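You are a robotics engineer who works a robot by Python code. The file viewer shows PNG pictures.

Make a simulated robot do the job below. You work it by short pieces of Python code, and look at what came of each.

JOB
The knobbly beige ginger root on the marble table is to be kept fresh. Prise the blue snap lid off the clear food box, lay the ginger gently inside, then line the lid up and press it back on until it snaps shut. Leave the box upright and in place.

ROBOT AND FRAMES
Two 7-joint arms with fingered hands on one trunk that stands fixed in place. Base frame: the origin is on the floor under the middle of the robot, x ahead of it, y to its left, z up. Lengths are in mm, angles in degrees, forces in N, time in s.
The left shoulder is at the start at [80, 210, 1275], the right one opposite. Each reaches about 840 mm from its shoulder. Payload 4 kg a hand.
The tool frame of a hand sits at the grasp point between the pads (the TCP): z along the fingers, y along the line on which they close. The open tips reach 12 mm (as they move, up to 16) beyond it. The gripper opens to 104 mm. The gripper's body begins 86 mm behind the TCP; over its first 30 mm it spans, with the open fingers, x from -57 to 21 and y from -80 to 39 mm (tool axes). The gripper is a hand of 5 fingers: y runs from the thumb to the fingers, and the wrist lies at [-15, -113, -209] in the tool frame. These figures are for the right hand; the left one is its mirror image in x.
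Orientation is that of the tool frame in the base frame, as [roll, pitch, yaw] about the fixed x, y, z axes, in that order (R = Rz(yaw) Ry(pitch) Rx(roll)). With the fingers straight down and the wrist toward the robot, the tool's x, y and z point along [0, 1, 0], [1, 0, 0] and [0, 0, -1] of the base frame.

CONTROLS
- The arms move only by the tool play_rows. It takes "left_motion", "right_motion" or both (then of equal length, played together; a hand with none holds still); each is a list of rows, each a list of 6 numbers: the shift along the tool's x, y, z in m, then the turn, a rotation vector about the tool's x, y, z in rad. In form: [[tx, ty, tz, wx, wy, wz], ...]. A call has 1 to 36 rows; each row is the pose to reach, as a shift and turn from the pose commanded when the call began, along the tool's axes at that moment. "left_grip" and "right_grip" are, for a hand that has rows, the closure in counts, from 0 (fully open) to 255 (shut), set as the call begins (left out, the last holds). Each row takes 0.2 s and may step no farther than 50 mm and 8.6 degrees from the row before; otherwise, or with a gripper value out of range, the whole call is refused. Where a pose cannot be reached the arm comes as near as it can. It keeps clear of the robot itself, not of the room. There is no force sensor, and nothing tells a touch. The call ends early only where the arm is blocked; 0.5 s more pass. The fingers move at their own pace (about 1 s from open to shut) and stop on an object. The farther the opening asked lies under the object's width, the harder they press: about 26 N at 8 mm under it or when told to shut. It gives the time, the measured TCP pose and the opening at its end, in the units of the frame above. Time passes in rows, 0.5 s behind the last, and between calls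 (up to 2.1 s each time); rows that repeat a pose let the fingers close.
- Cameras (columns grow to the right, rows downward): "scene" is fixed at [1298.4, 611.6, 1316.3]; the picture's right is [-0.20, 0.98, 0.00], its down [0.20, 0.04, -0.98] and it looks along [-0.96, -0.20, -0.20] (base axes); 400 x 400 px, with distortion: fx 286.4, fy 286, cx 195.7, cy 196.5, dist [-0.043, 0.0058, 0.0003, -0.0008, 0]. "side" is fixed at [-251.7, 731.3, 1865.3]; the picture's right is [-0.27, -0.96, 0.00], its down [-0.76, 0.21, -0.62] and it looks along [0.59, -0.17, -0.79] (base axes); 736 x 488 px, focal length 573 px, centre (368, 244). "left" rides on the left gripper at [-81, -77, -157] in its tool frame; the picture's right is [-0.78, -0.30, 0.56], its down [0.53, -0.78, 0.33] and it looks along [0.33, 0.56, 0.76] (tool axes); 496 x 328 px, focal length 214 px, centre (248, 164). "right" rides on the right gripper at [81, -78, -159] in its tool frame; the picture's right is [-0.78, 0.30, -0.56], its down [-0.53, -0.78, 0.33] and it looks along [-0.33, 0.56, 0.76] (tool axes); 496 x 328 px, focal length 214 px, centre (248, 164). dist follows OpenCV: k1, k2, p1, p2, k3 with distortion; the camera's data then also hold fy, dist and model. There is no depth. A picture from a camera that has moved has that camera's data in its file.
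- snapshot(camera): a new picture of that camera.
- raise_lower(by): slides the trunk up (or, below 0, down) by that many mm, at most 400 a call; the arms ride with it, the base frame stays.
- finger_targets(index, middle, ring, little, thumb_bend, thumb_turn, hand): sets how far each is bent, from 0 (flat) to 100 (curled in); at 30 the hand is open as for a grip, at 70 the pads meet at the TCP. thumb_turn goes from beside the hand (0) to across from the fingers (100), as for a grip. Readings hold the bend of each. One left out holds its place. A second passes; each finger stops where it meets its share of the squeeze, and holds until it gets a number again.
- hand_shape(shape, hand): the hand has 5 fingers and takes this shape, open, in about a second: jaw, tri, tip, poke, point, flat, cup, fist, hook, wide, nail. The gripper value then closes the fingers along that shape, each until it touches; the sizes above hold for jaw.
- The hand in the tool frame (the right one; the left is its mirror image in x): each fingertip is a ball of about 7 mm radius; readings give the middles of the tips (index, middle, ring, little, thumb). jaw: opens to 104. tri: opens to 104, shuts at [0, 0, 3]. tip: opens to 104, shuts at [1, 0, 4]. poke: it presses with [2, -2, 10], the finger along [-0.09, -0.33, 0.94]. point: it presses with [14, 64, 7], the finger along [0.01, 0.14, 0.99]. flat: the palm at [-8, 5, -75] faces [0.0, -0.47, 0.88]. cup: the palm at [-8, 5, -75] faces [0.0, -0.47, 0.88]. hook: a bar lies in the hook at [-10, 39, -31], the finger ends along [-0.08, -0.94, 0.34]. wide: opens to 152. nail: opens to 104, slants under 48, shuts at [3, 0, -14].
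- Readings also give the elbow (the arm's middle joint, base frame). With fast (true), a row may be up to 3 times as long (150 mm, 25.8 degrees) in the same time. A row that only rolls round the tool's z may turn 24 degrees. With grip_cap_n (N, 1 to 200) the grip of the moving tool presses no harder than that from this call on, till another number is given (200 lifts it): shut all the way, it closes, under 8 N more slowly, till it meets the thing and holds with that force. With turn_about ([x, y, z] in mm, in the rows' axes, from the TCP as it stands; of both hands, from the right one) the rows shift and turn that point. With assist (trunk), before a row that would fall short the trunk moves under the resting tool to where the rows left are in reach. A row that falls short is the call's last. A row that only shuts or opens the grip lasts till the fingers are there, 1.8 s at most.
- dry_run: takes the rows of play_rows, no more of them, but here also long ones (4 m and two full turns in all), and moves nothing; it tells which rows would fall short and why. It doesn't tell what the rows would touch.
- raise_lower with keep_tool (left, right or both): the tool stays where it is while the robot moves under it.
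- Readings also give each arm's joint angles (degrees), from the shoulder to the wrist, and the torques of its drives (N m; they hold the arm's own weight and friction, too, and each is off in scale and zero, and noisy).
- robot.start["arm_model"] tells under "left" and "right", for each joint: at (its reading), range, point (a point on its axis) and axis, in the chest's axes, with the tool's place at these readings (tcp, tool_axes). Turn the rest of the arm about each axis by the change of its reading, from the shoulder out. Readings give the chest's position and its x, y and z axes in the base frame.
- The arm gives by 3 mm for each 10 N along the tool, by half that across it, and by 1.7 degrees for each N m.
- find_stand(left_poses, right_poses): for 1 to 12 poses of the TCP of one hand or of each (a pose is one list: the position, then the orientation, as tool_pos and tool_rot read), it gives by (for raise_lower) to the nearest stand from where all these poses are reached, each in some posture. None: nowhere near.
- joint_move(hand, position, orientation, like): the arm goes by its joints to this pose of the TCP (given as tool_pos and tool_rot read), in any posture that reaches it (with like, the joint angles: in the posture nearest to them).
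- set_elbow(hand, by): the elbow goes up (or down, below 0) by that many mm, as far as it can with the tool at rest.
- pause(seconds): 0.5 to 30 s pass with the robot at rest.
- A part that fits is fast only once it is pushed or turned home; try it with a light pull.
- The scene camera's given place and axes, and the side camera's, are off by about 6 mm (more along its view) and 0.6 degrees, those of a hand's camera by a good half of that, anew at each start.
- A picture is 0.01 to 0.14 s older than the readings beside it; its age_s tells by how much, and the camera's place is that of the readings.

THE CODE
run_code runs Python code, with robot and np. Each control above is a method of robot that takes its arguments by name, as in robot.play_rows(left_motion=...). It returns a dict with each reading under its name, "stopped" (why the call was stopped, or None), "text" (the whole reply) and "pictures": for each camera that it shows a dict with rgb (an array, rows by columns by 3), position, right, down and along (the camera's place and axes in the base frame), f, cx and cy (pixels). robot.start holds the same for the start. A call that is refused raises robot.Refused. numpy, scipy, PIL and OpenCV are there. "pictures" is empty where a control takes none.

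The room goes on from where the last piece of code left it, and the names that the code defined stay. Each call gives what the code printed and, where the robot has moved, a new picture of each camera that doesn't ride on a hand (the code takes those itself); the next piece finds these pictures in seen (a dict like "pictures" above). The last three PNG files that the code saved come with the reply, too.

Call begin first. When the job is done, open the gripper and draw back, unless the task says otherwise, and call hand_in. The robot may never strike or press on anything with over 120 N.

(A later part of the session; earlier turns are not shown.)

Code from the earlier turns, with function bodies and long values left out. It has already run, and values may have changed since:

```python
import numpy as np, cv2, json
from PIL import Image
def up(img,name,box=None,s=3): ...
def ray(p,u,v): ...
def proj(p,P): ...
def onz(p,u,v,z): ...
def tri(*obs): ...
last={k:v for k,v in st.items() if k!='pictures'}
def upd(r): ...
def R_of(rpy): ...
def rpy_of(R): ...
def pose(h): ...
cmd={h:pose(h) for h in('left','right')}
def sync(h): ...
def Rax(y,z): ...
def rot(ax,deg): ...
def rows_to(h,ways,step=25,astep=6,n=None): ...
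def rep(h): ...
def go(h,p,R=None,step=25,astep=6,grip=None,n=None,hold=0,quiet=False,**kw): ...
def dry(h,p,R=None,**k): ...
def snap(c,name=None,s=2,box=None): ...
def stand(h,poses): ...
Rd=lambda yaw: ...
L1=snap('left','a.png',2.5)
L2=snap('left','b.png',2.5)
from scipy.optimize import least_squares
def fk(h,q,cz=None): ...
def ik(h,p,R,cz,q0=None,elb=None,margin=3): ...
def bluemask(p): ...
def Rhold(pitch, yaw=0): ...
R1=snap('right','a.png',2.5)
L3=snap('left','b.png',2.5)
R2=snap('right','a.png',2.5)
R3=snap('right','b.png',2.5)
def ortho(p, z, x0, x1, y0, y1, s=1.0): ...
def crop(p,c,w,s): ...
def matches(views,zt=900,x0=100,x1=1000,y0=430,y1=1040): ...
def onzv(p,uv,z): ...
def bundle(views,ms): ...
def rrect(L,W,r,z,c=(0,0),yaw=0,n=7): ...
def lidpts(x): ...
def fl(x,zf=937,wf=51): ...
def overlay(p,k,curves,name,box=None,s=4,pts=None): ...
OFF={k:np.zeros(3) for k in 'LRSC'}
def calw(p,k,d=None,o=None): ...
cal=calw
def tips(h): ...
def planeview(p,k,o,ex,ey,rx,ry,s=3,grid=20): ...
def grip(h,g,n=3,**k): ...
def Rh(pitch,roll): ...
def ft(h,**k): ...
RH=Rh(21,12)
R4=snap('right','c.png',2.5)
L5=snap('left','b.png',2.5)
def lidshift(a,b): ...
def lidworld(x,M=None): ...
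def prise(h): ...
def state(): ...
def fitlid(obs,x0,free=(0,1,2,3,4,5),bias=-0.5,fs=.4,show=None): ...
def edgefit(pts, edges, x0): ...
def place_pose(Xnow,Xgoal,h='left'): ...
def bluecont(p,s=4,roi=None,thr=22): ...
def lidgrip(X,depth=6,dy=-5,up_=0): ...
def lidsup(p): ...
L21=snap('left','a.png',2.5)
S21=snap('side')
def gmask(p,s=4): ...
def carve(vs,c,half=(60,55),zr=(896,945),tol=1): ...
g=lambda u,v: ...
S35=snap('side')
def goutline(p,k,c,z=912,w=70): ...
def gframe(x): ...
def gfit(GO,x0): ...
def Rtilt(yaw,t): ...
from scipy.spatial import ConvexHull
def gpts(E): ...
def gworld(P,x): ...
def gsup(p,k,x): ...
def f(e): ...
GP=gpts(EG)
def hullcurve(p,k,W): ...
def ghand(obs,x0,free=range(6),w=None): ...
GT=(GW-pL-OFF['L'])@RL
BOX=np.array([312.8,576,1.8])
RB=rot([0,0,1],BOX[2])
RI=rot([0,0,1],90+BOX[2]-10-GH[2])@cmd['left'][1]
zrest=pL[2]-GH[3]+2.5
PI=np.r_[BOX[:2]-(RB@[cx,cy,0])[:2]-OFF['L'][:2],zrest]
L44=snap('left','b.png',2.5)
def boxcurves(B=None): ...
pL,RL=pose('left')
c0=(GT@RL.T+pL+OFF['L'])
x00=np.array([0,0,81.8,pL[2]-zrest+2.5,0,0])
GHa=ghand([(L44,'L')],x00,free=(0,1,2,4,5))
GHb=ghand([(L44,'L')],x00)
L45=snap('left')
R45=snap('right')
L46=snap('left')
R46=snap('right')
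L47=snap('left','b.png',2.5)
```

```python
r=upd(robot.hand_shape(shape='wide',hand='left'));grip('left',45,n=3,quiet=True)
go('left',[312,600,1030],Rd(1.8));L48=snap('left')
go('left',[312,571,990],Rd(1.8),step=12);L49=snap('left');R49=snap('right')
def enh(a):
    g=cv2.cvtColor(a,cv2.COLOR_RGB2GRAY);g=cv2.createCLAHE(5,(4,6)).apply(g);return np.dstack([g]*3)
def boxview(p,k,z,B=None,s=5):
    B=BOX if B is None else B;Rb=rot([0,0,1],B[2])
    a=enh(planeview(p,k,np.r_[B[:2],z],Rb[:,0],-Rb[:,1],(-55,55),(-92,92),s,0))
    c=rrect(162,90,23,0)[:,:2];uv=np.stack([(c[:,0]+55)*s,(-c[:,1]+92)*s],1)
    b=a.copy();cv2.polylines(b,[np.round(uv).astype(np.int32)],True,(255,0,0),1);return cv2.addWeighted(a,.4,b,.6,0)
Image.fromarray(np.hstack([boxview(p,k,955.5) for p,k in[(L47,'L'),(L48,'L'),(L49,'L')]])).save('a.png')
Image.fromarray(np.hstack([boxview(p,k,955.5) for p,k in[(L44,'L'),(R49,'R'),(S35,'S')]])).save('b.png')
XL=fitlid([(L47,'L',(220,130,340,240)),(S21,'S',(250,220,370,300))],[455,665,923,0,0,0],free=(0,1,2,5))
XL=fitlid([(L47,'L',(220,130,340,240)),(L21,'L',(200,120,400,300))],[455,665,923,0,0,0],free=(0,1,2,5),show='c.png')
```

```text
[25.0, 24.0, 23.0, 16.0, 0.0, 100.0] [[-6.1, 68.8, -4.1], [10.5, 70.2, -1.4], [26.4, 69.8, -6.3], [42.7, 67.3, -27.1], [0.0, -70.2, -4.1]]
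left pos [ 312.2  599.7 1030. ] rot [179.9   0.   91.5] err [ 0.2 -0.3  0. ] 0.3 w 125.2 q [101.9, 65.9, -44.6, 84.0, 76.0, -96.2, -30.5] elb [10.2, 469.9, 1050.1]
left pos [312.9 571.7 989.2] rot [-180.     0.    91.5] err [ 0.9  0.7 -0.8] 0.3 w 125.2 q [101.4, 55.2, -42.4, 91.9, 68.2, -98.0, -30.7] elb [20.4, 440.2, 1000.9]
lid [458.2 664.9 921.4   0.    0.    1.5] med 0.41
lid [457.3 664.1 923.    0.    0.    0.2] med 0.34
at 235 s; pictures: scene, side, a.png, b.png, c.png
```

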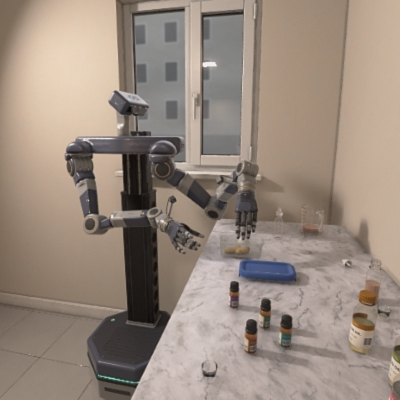

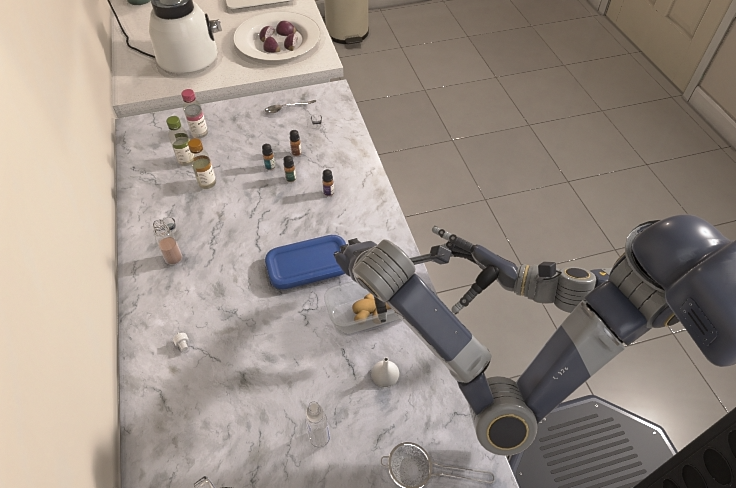

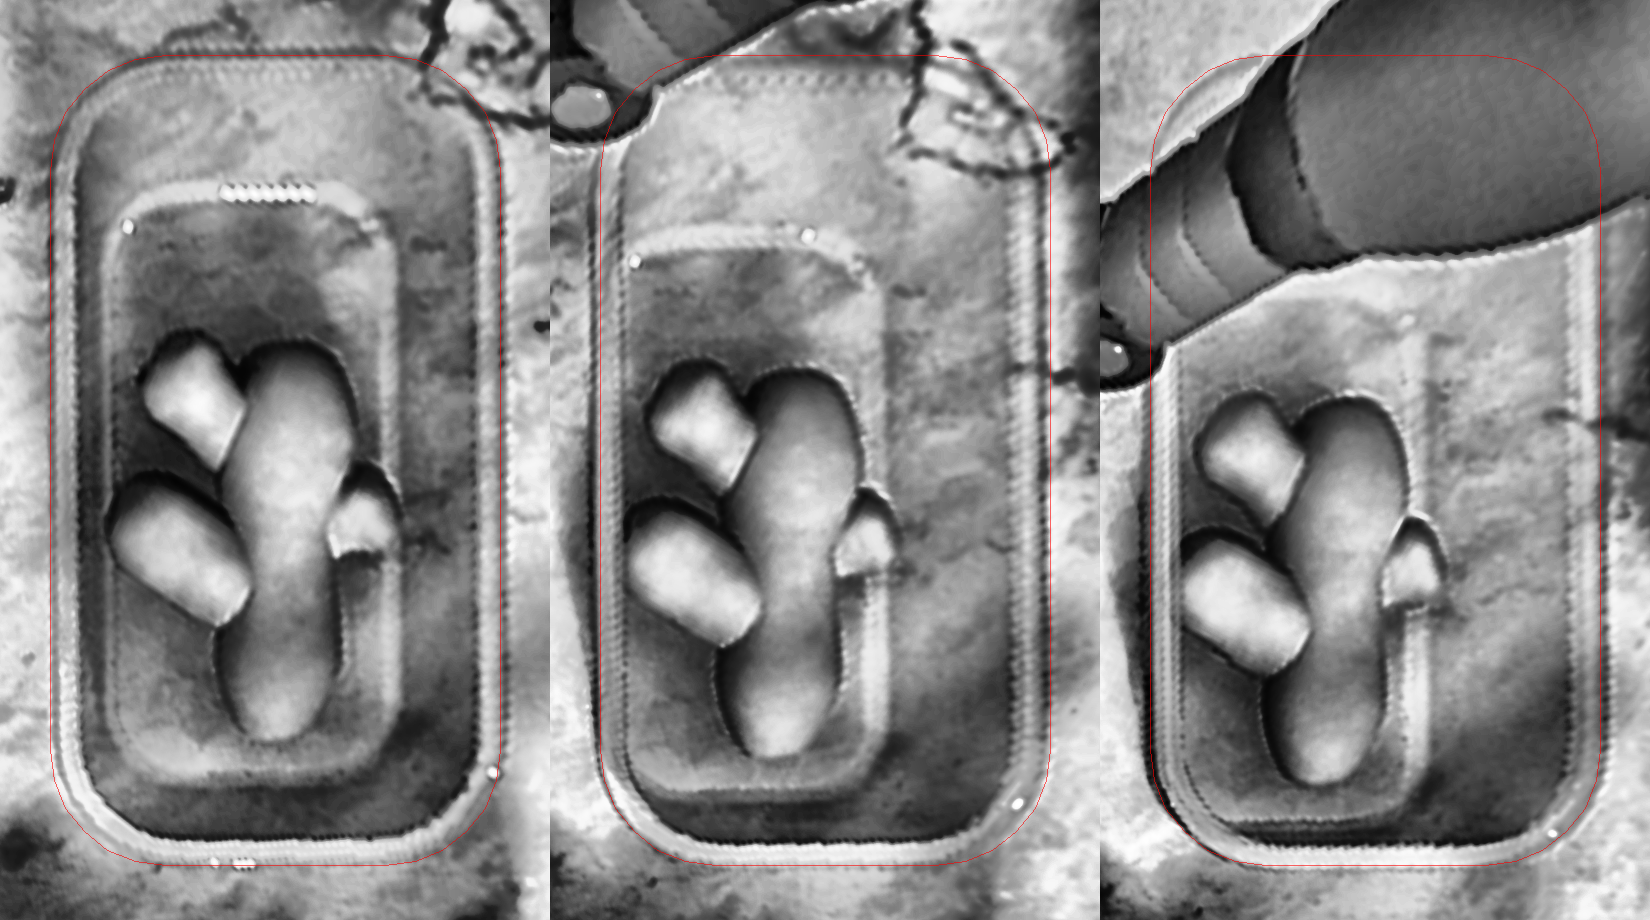

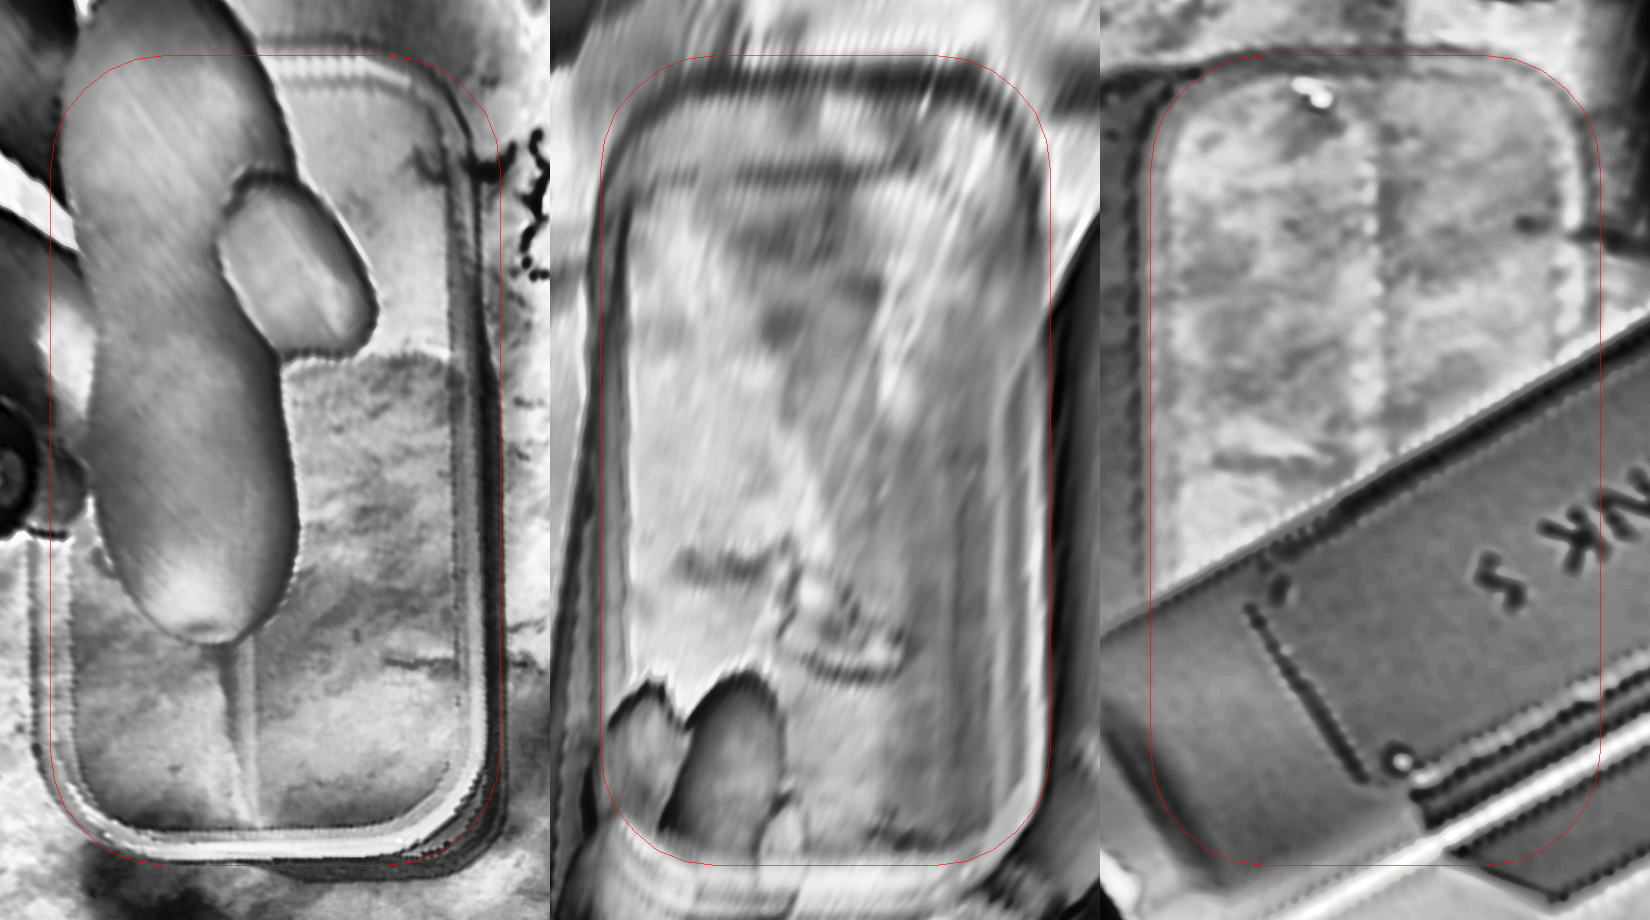

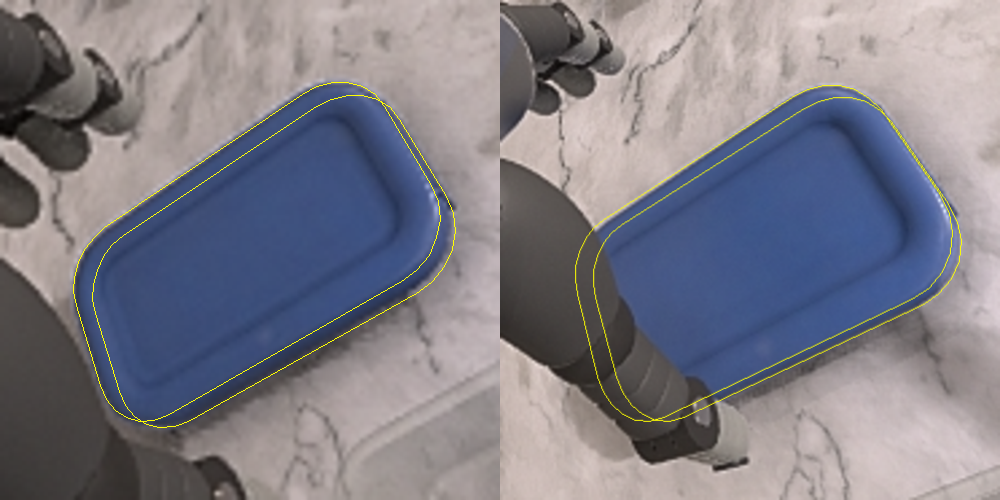

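```python
XL=np.array([457,664.2,923,0,0,0.4])
go('left',[330,590,1020],Rd(1),step=15,quiet=True)
go('left',*lidgrip(XL,up_=70),step=22)
go('left',*lidgrip(XL,up_=22),step=12)
L50=snap('left');XL2=fitlid([(L50,'L',(160,100,400,320))],XL,free=(0,1,5))
if np.linalg.norm(XL2[:2]-XL[:2])<5:
    go('left',*lidgrip(XL2,depth=6.5),step=6)
    grip('left',255,n=9,grip_cap_n=7);grip('left',255,n=3,quiet=True)
    print((tips('left')-XL2[:3])@R_of(XL2[3:]))
    L51=snap('left','a.png',2.5)
    p,R=cmd['left'];go('left',p+[0,0,15],R,step=4);print(last['left_fingertips'])
L52=snap('left','b.png',2.5);R52=snap('right','c.png',6,(130,80,300,200))
```

```text
left pos [457.9 660.4 983.9] rot [-179.9    0.1   90.2] err [ 1.1 -0.1 -1.4] 0.2 w 125.5 q [76.0, 72.6, -41.3, 48.2, 66.9, -82.1, -41.5] elb [137.5, 487.0, 1083.9]
left pos [457.4 660.2 936. ] rot [-179.8    0.    90.4] err [ 0.6 -0.3 -1.3] 0.2 w 125.5 q [76.0, 67.5, -41.6, 47.8, 65.1, -78.0, -44.4] elb [131.1, 479.2, 1058.4]
lid [458.9 664.4 923.    0.    0.   -1.5] med 0.71
left pos [459.2 660.  914.1] rot [-180.     0.3   88.3] err [ 0.7 -0.6 -0.7] 0.4 w 125.5 q [75.0, 66.3, -41.3, 44.8, 65.7, -76.6, -48.9] elb [138.9, 475.4, 1050.4]
left pos [459.3 660.  915.8] rot [-179.9    0.3   88.4] err [ 0.8 -0.6  1. ] 0.3 w 99.7 q [74.9, 66.5, -41.3, 44.6, 65.6, -76.7, -48.7] elb [136.9, 473.8, 1052.3]
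[30.0, 35.0, 36.0, 30.0, 24.0, 97.0] [[-5.7, 58.8, 3.5], [11.2, 53.3, 4.3], [26.9, 52.2, 0.0], [43.2, 57.8, -20.2], [-0.2, -60.3, 1.6]]
[30.0, 35.0, 36.0, 29.0, 24.0, 98.0] [[-5.7, 58.8, 3.5], [11.2, 53.3, 4.3], [26.9, 52.2, 0.0], [42.8, 59.2, -20.9], [-0.2, -60.3, 1.6]]
[[ 59.7 -11.5  -9.1]
 [ 54.2   5.4 -10. ]
 [ 53.1  21.1  -5.8]
 [ 60.2  37.1  15. ]
 [-59.4  -5.8  -7.1]]
left pos [458.8 659.5 928.9] rot [-179.9    0.2   88.4] err [ 0.3 -1.1 -0.9] 0.2 w 99.6 q [75.7, 68.0, -42.9, 45.6, 67.4, -77.5, -47.3] elb [134.7, 478.5, 1059.8]
[[-6.2, 58.5, 3.4], [11.2, 53.3, 4.3], [26.9, 52.2, 0.0], [42.8, 59.2, -20.9], [-0.2, -60.3, 1.6]]
at 245 s; pictures: scene, side, a.png, b.png, c.png
```

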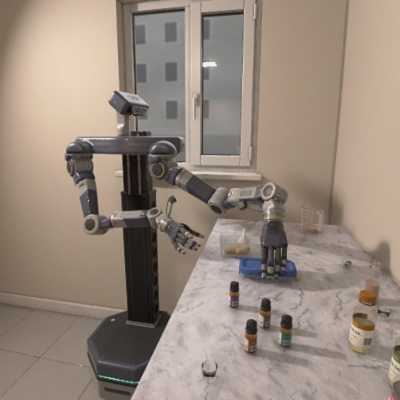

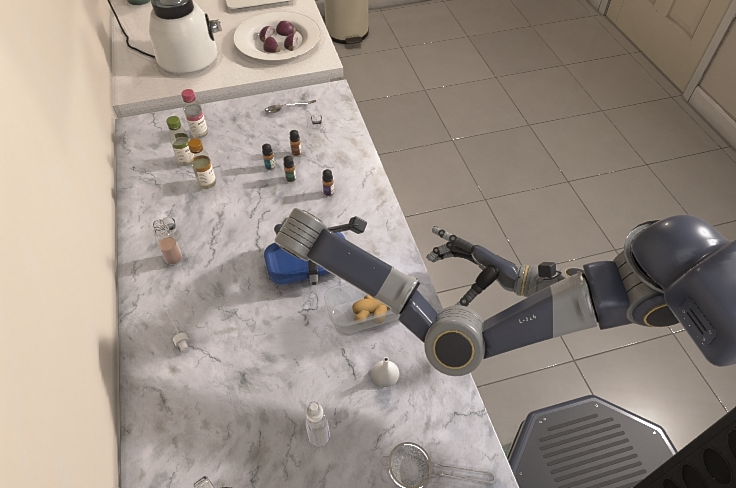

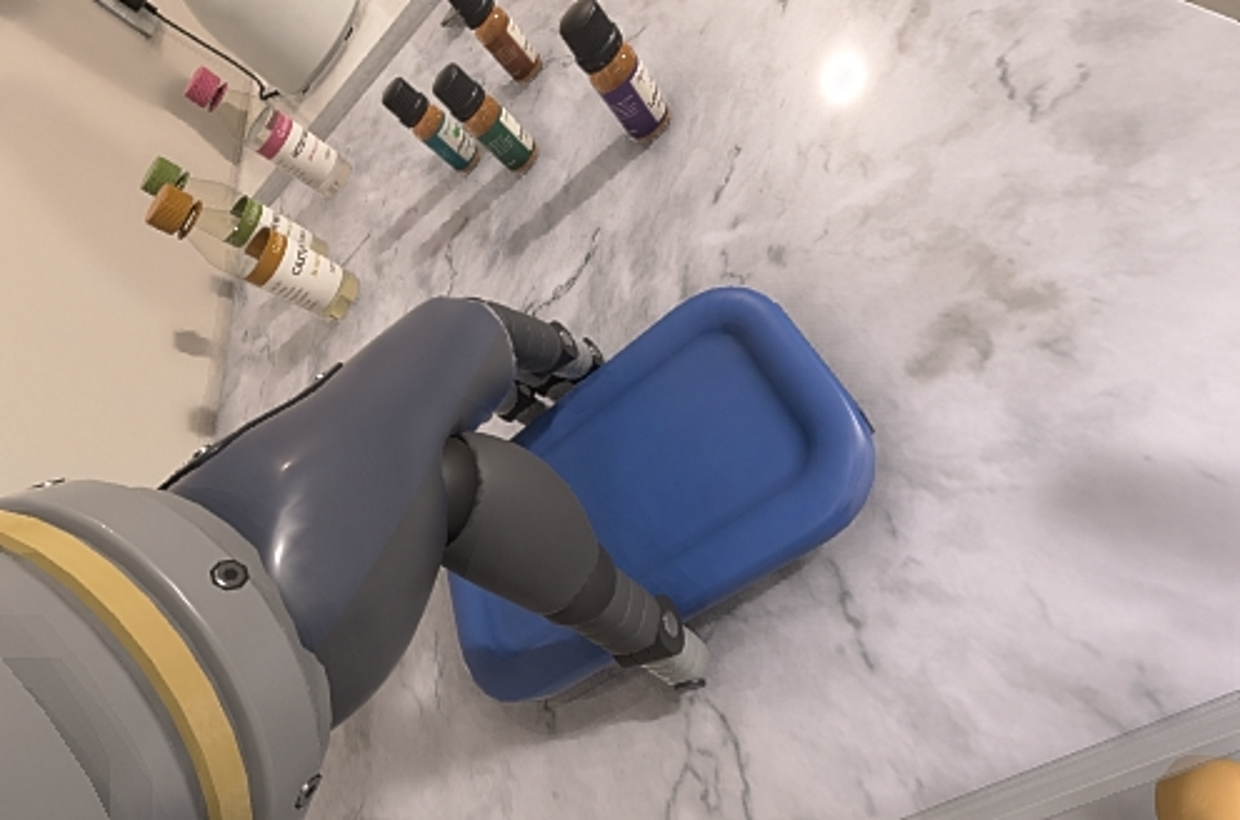

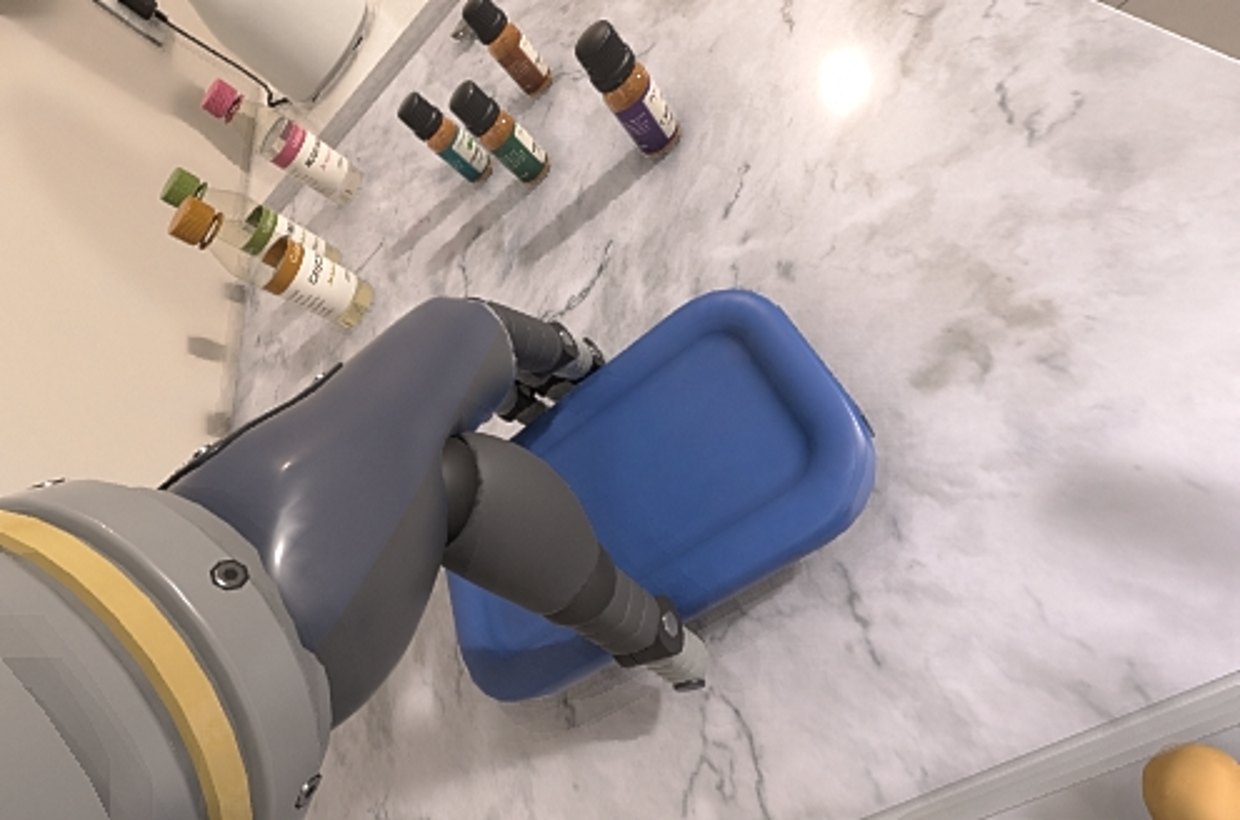

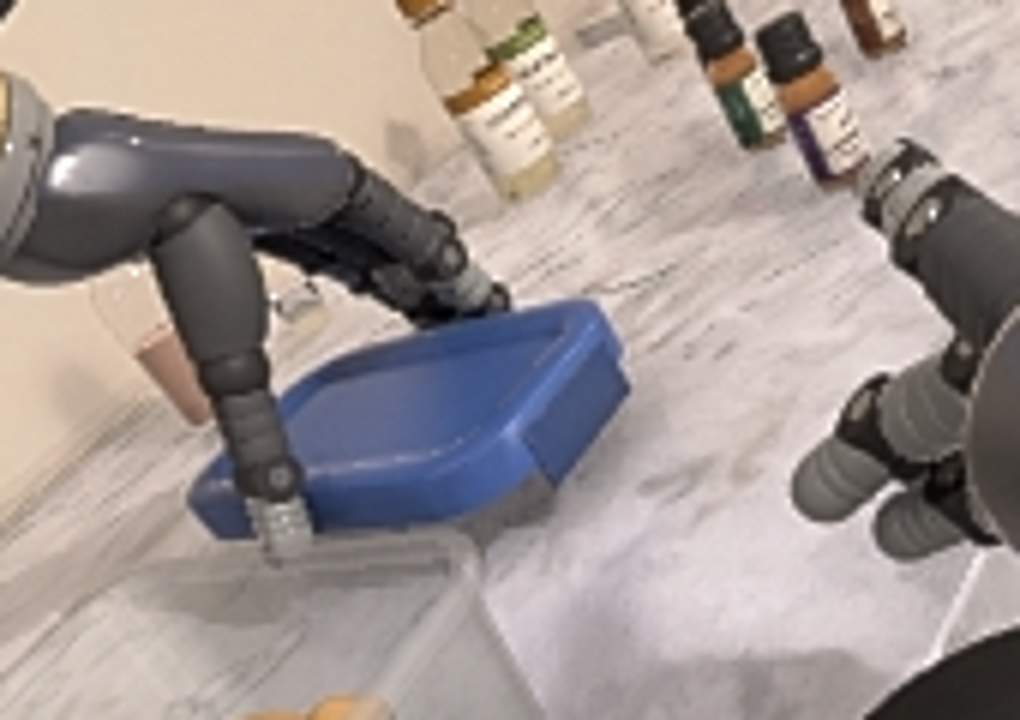

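```python
def freecont(p,roi=None,s=4):
    c=bluecont(p,roi=roi);img=cv2.GaussianBlur(p['rgb'].astype(np.float32),(0,0),.6)
    H=cv2.convexHull(c.astype(np.float32));cen=H[:,0].mean(0)
    d=np.array([cv2.pointPolygonTest(H,(float(u),float(v)),True) for u,v in c]);c=c[d<1.2]
    nrm=(c-cen)/np.linalg.norm(c-cen,axis=1)[:,None];ok=np.ones(len(c),bool)
    for k in (3,6):
        o=np.clip(np.round(c+nrm*k).astype(int),0,[img.shape[1]-1,img.shape[0]-1]);ok&=img[o[:,1],o[:,0],0]>105
    return c[ok][::4]
def sdist(uv,c):
    eq=ConvexHull(uv).equations;return (c@eq[:,:2].T+eq[:,2]).max(1)
def mk(m):
    L,W,r,h,bev,tap=m
    return np.vstack([rrect(L,W,r,-h),rrect(L-tap,W-tap,r-tap/2,-bev),rrect(L-tap-.6*bev,W-tap-.6*bev,r-.3*bev,-.3*bev),rrect(L-tap-2*bev,W-tap-2*bev,r-bev,0)])
def mkf(m): return np.array([[sx*25,sy*(m[0]/2+.8),-26] for sx in(1,-1) for sy in(1,-1)])
def flapfree(q,x,m,c):
    F=np.array([[sx*26,-(m[0]/2+1),z] for sx in(1,-1) for z in(-5,-27)]);ok=np.ones(len(c),bool)
    for sg in(1,-1): ok&=sdist(proj(q,lidworld(x,F*[1,sg,1])),c)>2
    return c[ok]
m0=np.array([167,96,26,16,3,0.])
Xa=np.array([312.2,571.7,962.4,0,0,-.2])
sets=[(L1,'L',Xa,None),(L2,'L',Xa,None),(L3,'L',Xa,None),(L5,'L',Xa,None),(R1,'R',Xa,None),(R2,'R',Xa,None),(R3,'R',Xa,None),(R4,'R',Xa,None),(L21,'L',XL,(200,120,400,300)),(L44,'L',XL,(250,0,460,120)),(L50,'L',XL,(160,100,400,320))]
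CS=[(cal(p,k),flapfree(cal(p,k),x,m0,freecont(p,roi)),x) for p,k,x,roi in sets]
def f(v):
    M=mk(v[:6]);e=[[(v[4]-3)/.5,v[5]/1.]]
    for i,(q,c,x) in enumerate(CS):
        d=v[6+6*i:12+6*i];e.append(sdist(proj(q,lidworld(x+d,M)),c)*.5);e.append(d/[1,1,1,.3,.3,.4])
    return np.concatenate(e)
s=least_squares(f,np.r_[m0,np.zeros(6*len(CS))],loss='soft_l1',f_scale=.3);MP=s.x[:6];print(MP,np.median(abs(s.fun))*2);print(s.x[6:].reshape(-1,6))
LM=mk(MP)
def fit2(obs,x0,sig=(50,50,50,30,30,30),show=None):
    x0=np.array(x0,float);C=[(cal(p,k),flapfree(cal(p,k),x0,MP,freecont(p,roi))) for p,k,roi in obs]
    f=lambda x:np.concatenate([sdist(proj(q,lidworld(x,LM)),c) for q,c in C]+[(x-x0)/np.array(sig)])
    s=least_squares(f,x0,loss='soft_l1',f_scale=.4)
    with np.printoptions(precision=2):print('lid',s.x,'med',np.median(abs(s.fun)).round(2),[len(c) for q,c in C])
    if show:
        ims=[]
        for (p,k,roi),(q,c) in zip(obs,C):
            W=lidworld(s.x,LM);uv=proj(q,W);ce=uv.mean(0);w=int(np.ptp(uv,axis=0).max()*.62);box=(int(ce[0]-w),int(ce[1]-w),int(ce[0]+w),int(ce[1]+w));sc=700/(2*w)
            a=overlay(p,k,[hullcurve(p,k,W)],None,box,sc)
            for u in (c+.5-box[:2])*sc: cv2.circle(a,(int(u[0]),int(u[1])),1,(255,0,0),-1)
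            ims.append(cv2.resize(a,(700,700)))
        Image.fromarray(np.hstack(ims)).save(show)
    return s.x
RLh=(160,100,400,320)
X51=fit2([(L51,'L',RLh)],XL2,sig=(50,50,.02,.01,.01,30))
X51b=fit2([(L51,'L',RLh)],XL2)
X52=fit2([(L52,'L',RLh)],XL2+[0,0,13,0,0,0],show='a.png')
print(pose('left')[0])
```

```text
[168.4  95.9  29.2  17.1   2.9  -2.2] 0.1378312186052426
[[ 0.4 -1.4  1.6 -0.1 -0.   0.1]
 [-1.   3.1  0.5 -0.  -0.   0.5]
 [-0.7 -0.3  1.8 -0.2 -0.   0.2]
 [-0.3 -0.1  1.1 -0.1 -0.   0.2]
 [ 0.6  0.4 -0.8 -0.   0.   0. ]
 [-0.4  0.7  1.2  0.1  0.1 -0.3]
 [ 1.2  0.5 -0.6  0.   0.3 -0.2]
 [ 2.7 -0.  -0.4  0.1  0.1 -0.9]
 [-0.7 -0.6  0.  -0.1 -0.   0.6]
 [-4.1  0.9 -0.4 -0.  -0.   0.3]
 [-0.4 -0.6 -0.2 -0.   0.   0.7]]
lid [460.67 662.93 923.    -0.    -0.     0.98] med 0.26 [153]
lid [459.8  663.29 921.08  -0.71  -2.12   2.01] med 0.15 [153]
lid [459.76 663.29 935.14   1.43  -2.83   1.01] med 0.14 [188]
[458.8 659.5 928.9]
at 245 s; pictures: a.png
```

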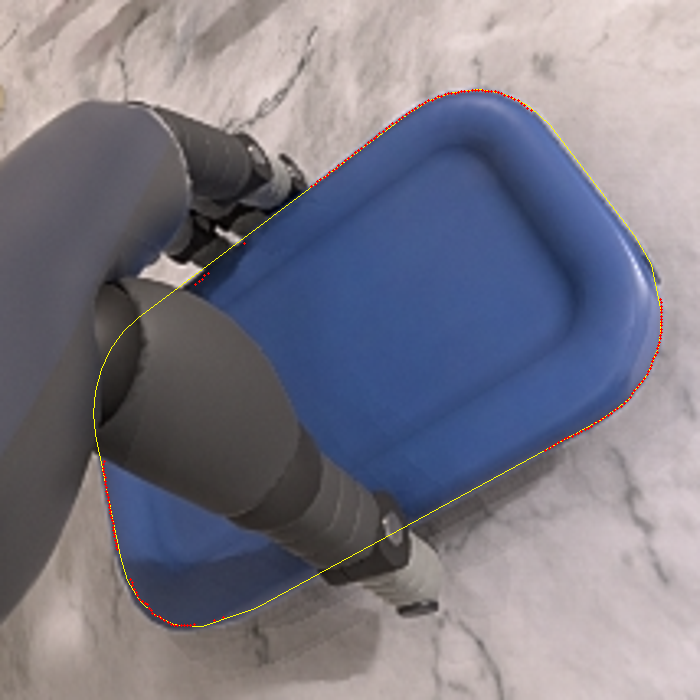

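```python
BOX=np.array([312.7,575.7,2.0])
def place_meas(Xnow,Xgoal):
    p,R=pose('left');o=OFF['L'];D=R_of(Xgoal[3:])@R_of(Xnow[3:]).T
    return Xgoal[:3]+D@(p+o-Xnow[:3])-o,D@R
Xn=np.array([460.3,663.0,936.2,0.5,0,1.0])
pg,Rg=place_meas(Xn,np.array([BOX[0],BOX[1],1000,0,0,BOX[2]]))
p,R=cmd['left'];go('left',[p[0],p[1],pg[2]+8],R,step=14,quiet=True)
go('left',pg+[0,0,8],Rg,step=18,quiet=True)
go('left',pg+[0,0,-10],Rg,step=6)
L53=snap('left');R53=snap('right');C53=snap('scene');S53=snap('side')
Xg=np.array([BOX[0],BOX[1],990,0,0,BOX[2]])
Xl=fit2([(L53,'L',RLh)],Xg,sig=(50,50,1,.5,.5,30));fit2([(L53,'L',RLh)],Xg)
Xr=fit2([(R53,'R',(40,100,260,260))],Xg,sig=(50,3,50,30,30,30))
Xb=fit2([(L53,'L',RLh),(R53,'R',(40,100,260,260))],Xg,show='a.png')
up(R53['rgb'],'b.png',(70,110,260,270),6);up(C53['rgb'],'c.png',(200,205,280,265),13)
```

```text
left pos [311.9 570.2 982.9] rot [-179.8    0.8   89. ] err [ 0.6 -1.9  0.2] 0.4 w 100.7 q [100.8, 54.8, -41.7, 90.0, 69.0, -98.9, -33.8] elb [23.9, 439.9, 1000.9]
lid [312.32 574.79 990.16   1.2   -0.71   1.13] med 0.14 [240]
lid [312.28 574.73 989.75   1.69  -1.63   1.24] med 0.13 [240]
lid [315.14 576.2  987.76   0.64  -0.02  -0.56] med 0.19 [110]
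lid [312.56 574.74 989.8    1.05   0.31   1.23] med 0.34 [240, 110]
at 250 s; pictures: scene, side, a.png, b.png, c.png
```

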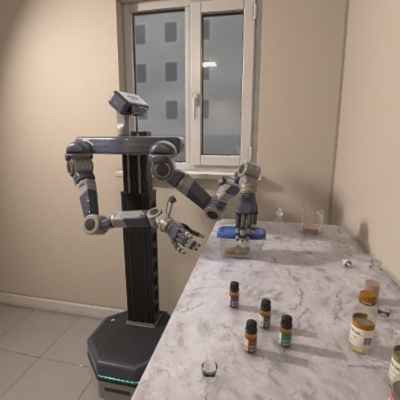

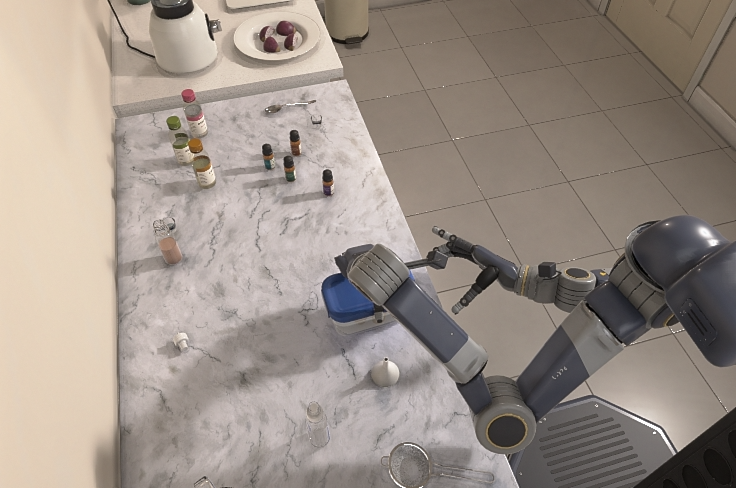

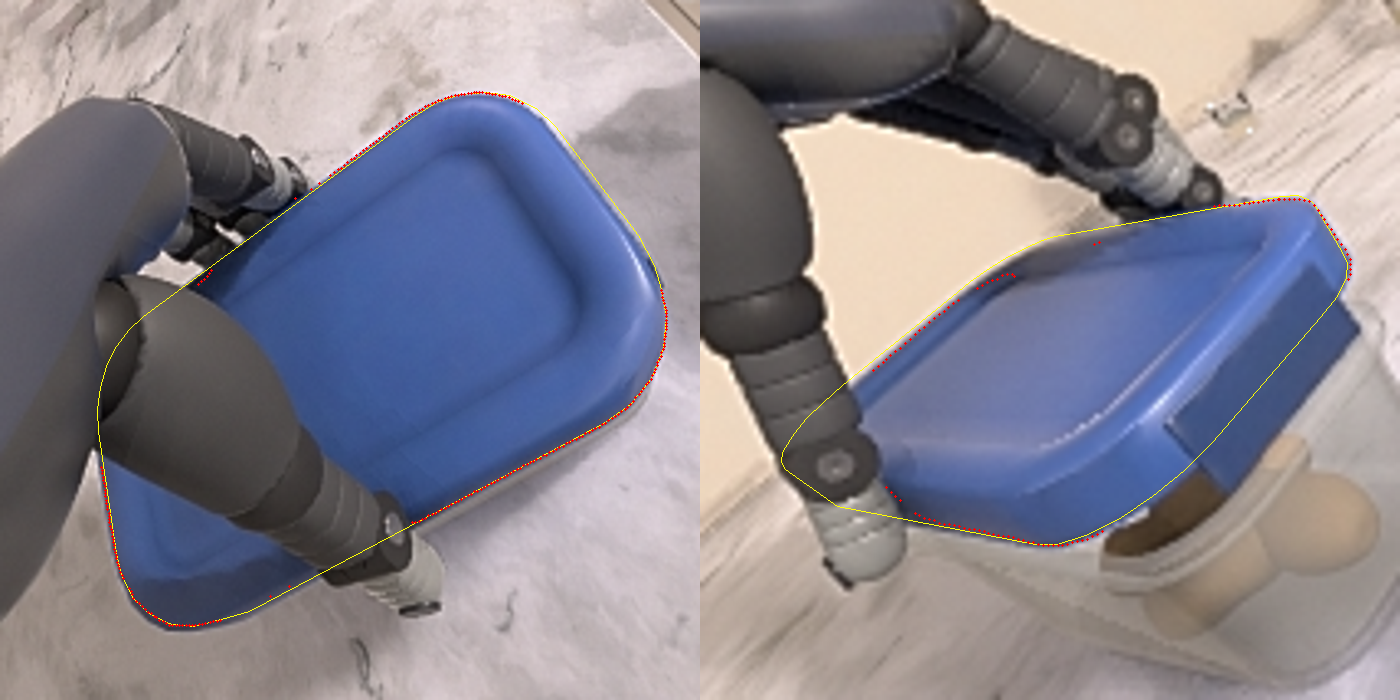

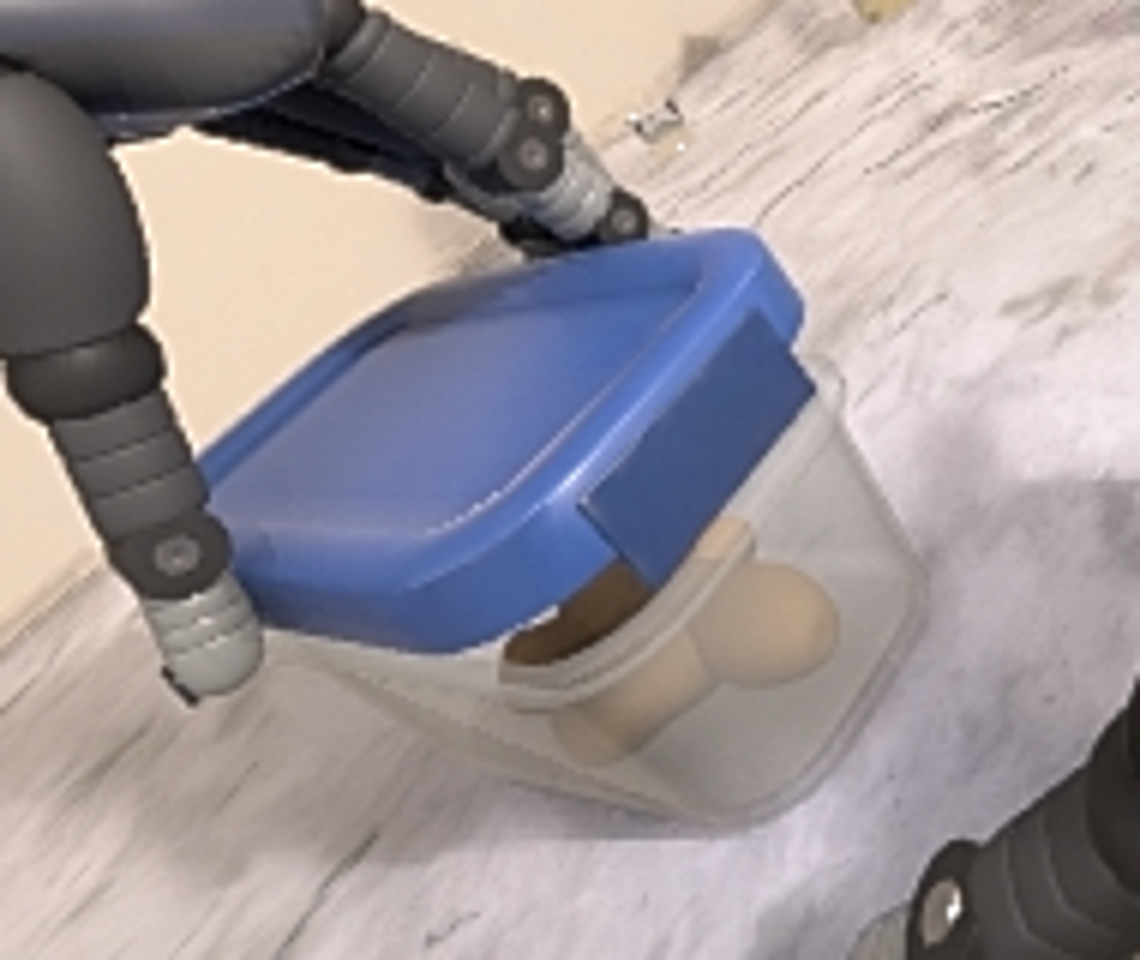

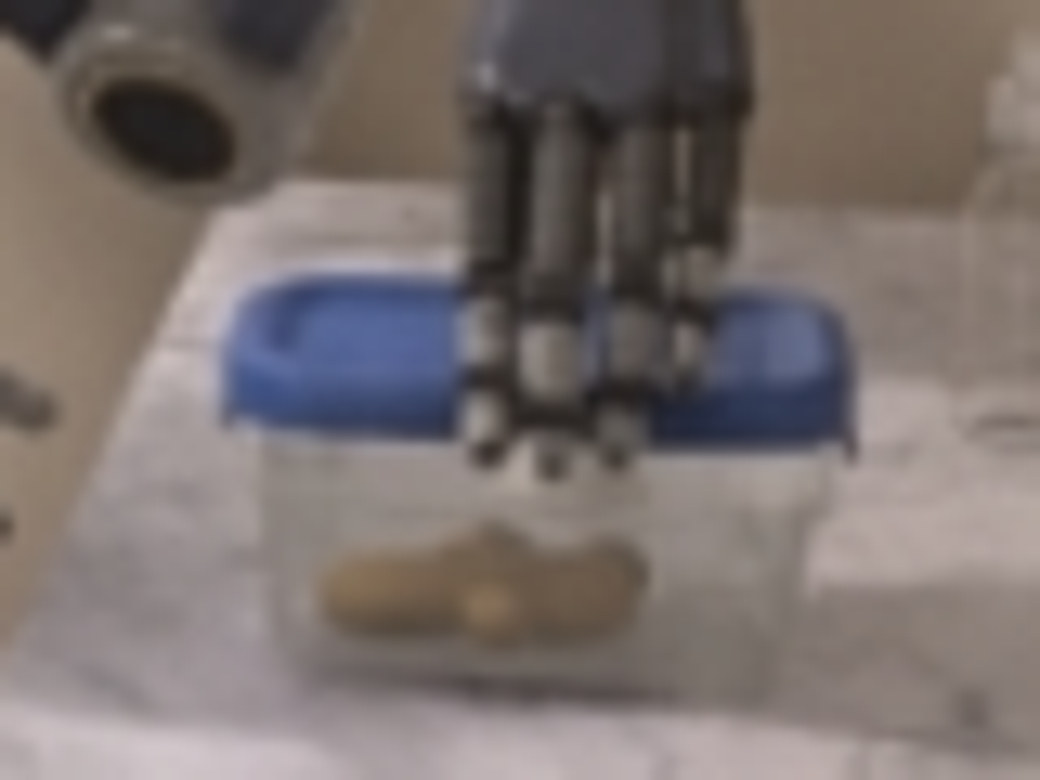

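```python
Xn=np.array([312.4,574.8,989.9,1.0,0,1.2])
pm,Rm=pose('left')
pg,Rg=place_meas(Xn,np.array([BOX[0],BOX[1],989.9,0,0,BOX[2]]))
# apply as a change of the command
pc=cmd['left'][0]+(pg-pm)*np.array([1,0.3,1]);Rc=Rg@Rm.T@cmd['left'][1]
out=[]
for top in (984,979,975,972,969):
    go('left',pc+[0,0,top-989.9],Rc,step=3,quiet=True)
    e=pose('left')[0]-cmd['left'][0];print(top,e,last['left_joint torques'],last['left_width'])
    a=snap('left');b=snap('right')
    fit2([(a,'L',RLh),(b,'R',(40,100,260,260))],np.array([BOX[0],BOX[1],top,0,0,BOX[2]]))
    out.append(np.array(Image.fromarray(b['rgb']).crop((80,130,240,260)).resize((560,455),Image.BICUBIC)))
    if e[2]>2.3:break
while len(out)<6: out.append(np.zeros_like(out[0]))
Image.fromarray(np.vstack([np.hstack(out[:3]),np.hstack(out[3:])])).save('a.png')
up(snap('scene')['rgb'],'c.png',(200,205,280,265),13)
```

```text
984 [ 1.  -0.6 -0. ] [1.15, 11.26, 3.19, 3.65, 0.58, 0.96, -0.14] 100.2
lid [312.69 573.83 983.82  -0.44   1.33   1.46] med 0.28 [212, 109]
979 [ 1.8 -0.8  1. ] [0.89, 10.97, 3.54, 4.16, 0.53, 0.94, -0.13] 99.9
lid [311.22 573.64 978.21   1.19   1.85   1.17] med 0.3 [197, 120]
975 [-0.4 -0.5  0.3] [0.74, 10.76, 3.49, 3.53, 0.53, 0.84, -0.17] 99.9
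lid [310.86 574.72 974.59   0.4    1.51   1.23] med 0.31 [213, 117]
972 [ 0.3 -1.9  2.6] [1.2, 9.77, 2.56, 3.47, 0.26, 0.56, -0.17] 99.6
lid [311.24 575.43 972.9   -0.34   1.     1.44] med 0.33 [238, 117]
at 253 s; pictures: scene, side, a.png, c.png
```

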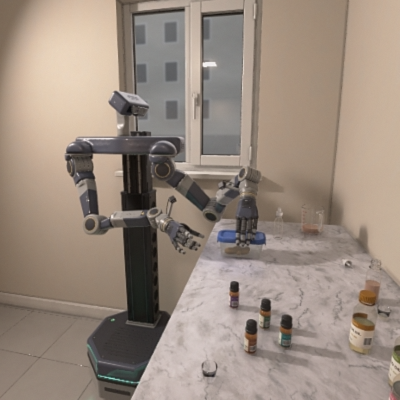

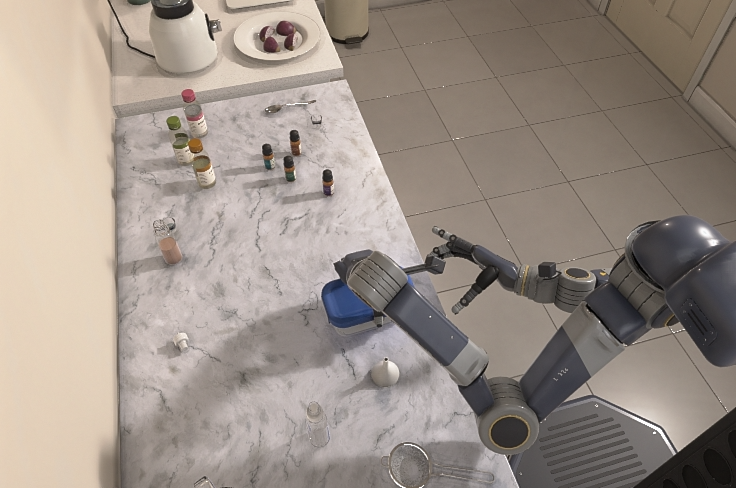

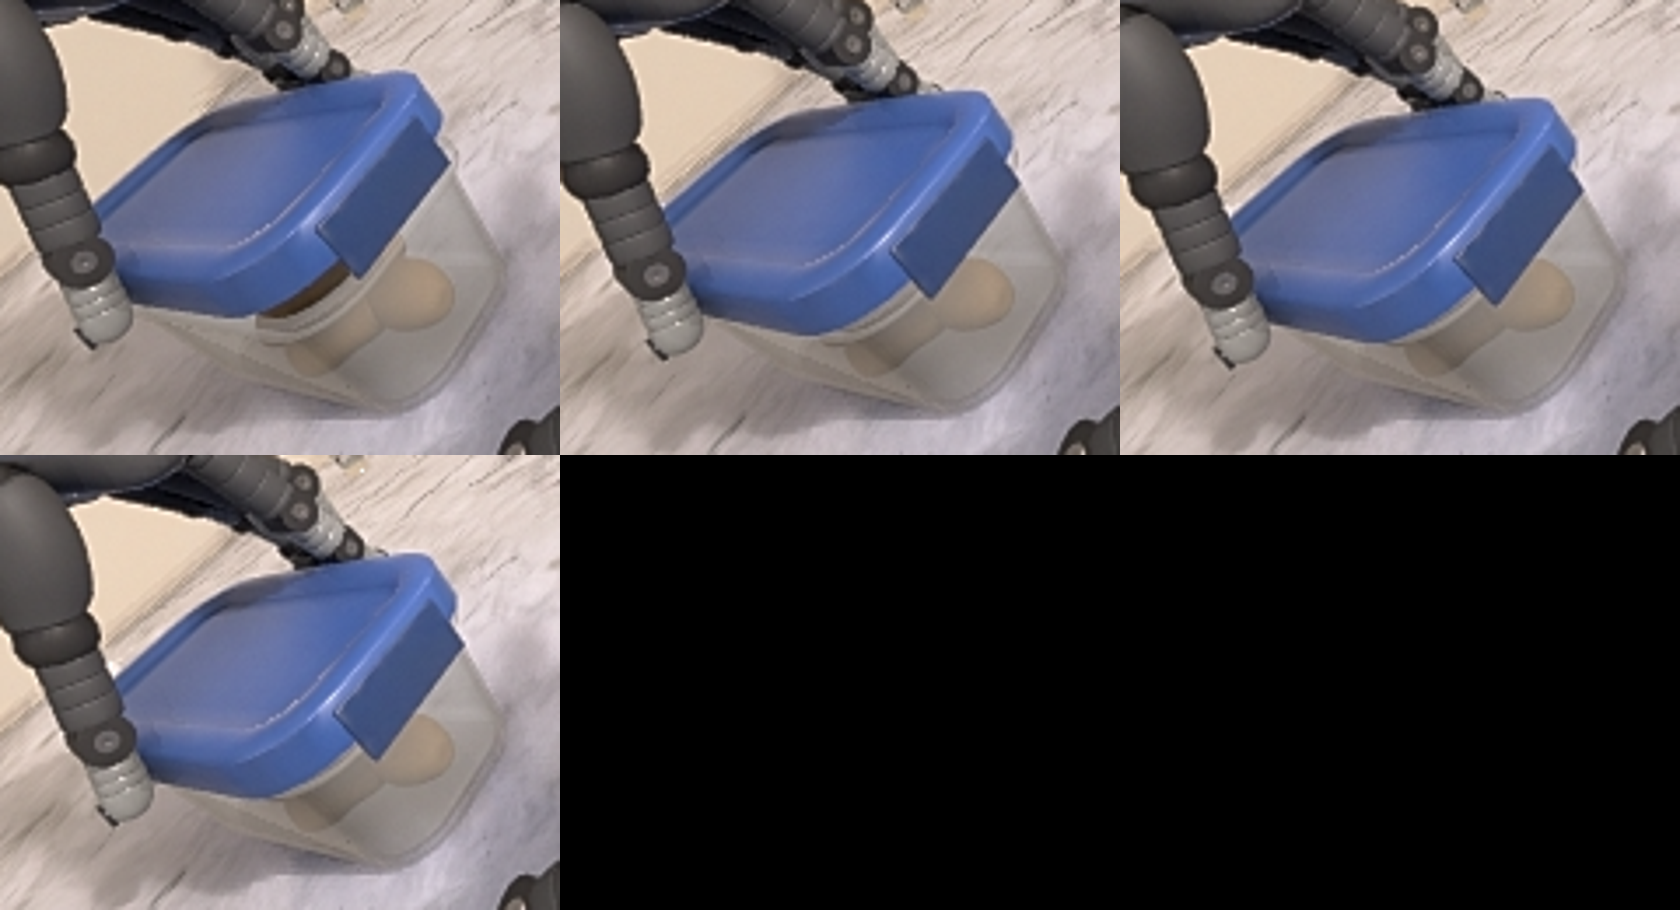

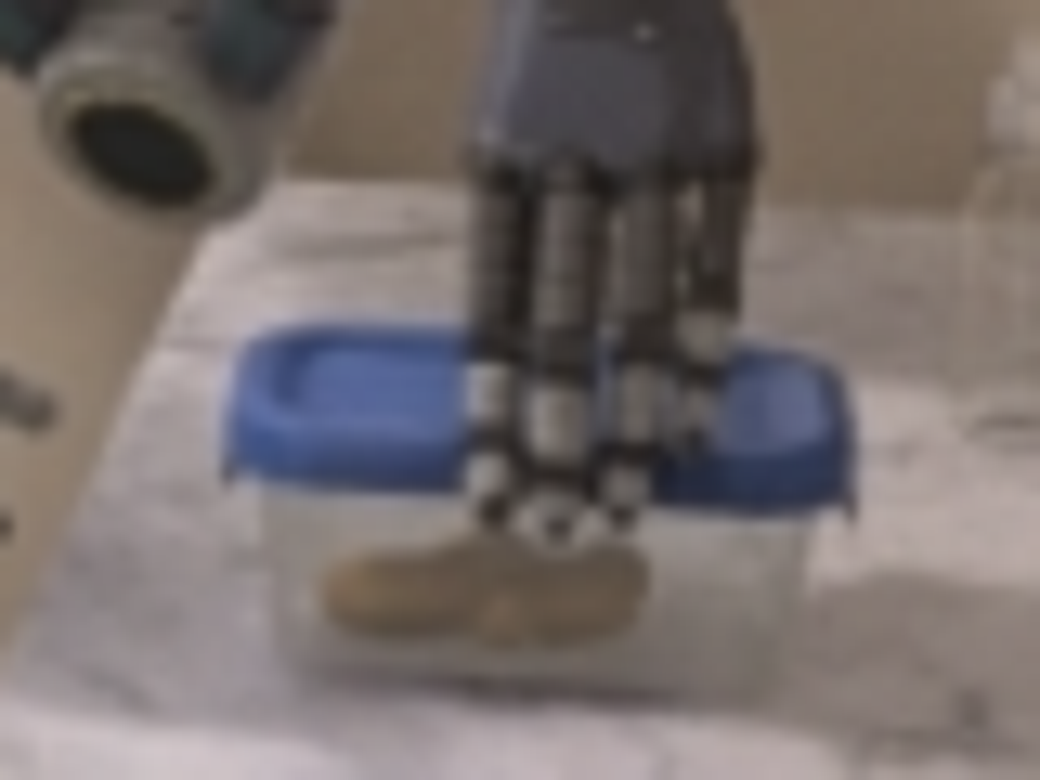

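```python
def look(top,show=None):
    e=pose('left')[0]-cmd['left'][0];print(top,e,last['left_joint torques'],last['left_width'])
    a=snap('left');b=snap('right')
    x=fit2([(a,'L',RLh),(b,'R',(40,100,260,260))],np.array([BOX[0],BOX[1],top,0,0,BOX[2]]),show=show)
    return x,e,np.array(Image.fromarray(b['rgb']).crop((80,130,240,260)).resize((560,455),Image.BICUBIC))
go('left',pc+[0,0,977-989.9],Rc,step=3,quiet=True)
Rc=rot([0,0,1],.6)@rot([0,1,0],-.8)@Rc;pc=pc+[1.5,0.6,0]
out=[]
for top in (977,974,971,968):
    go('left',pc+[0,0,top-989.9],Rc,step=2,quiet=True)
    x,e,im=look(top);out.append(im)
    if e[2]>3.5:break
while len(out)<4: out.append(np.zeros_like(out[0]))
Image.fromarray(np.vstack([np.hstack(out[:2]),np.hstack(out[2:])])).save('a.png')
```

```text
977 [-0.5 -0.1  0.6] [1.07, 10.83, 3.79, 3.67, 0.44, 1.06, -0.13] 99.6
lid [312.87 576.17 974.55   1.77   0.67   2.21] med 0.37 [204, 134]
974 [0.9 0.1 0.2] [0.6, 10.54, 2.92, 3.49, 0.54, 0.77, -0.15] 99.5
lid [312.81 575.75 972.27  -0.6    0.94   1.95] med 0.26 [173, 107]
971 [ 0.4 -0.8 -0.3] [1.05, 11.46, 3.35, 3.89, 0.57, 0.98, -0.13] 99.5
lid [312.41 574.33 967.78   2.87   0.09   2.32] med 0.48 [199, 153]
968 [-0.3 -1.3  1.3] [0.6, 11.19, 3.0, 3.87, 0.6, 0.94, -0.15] 98.6
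lid [314.71 574.85 965.86   2.63   0.44   3.32] med 0.43 [222, 154]
at 256 s; pictures: scene, side, a.png
```

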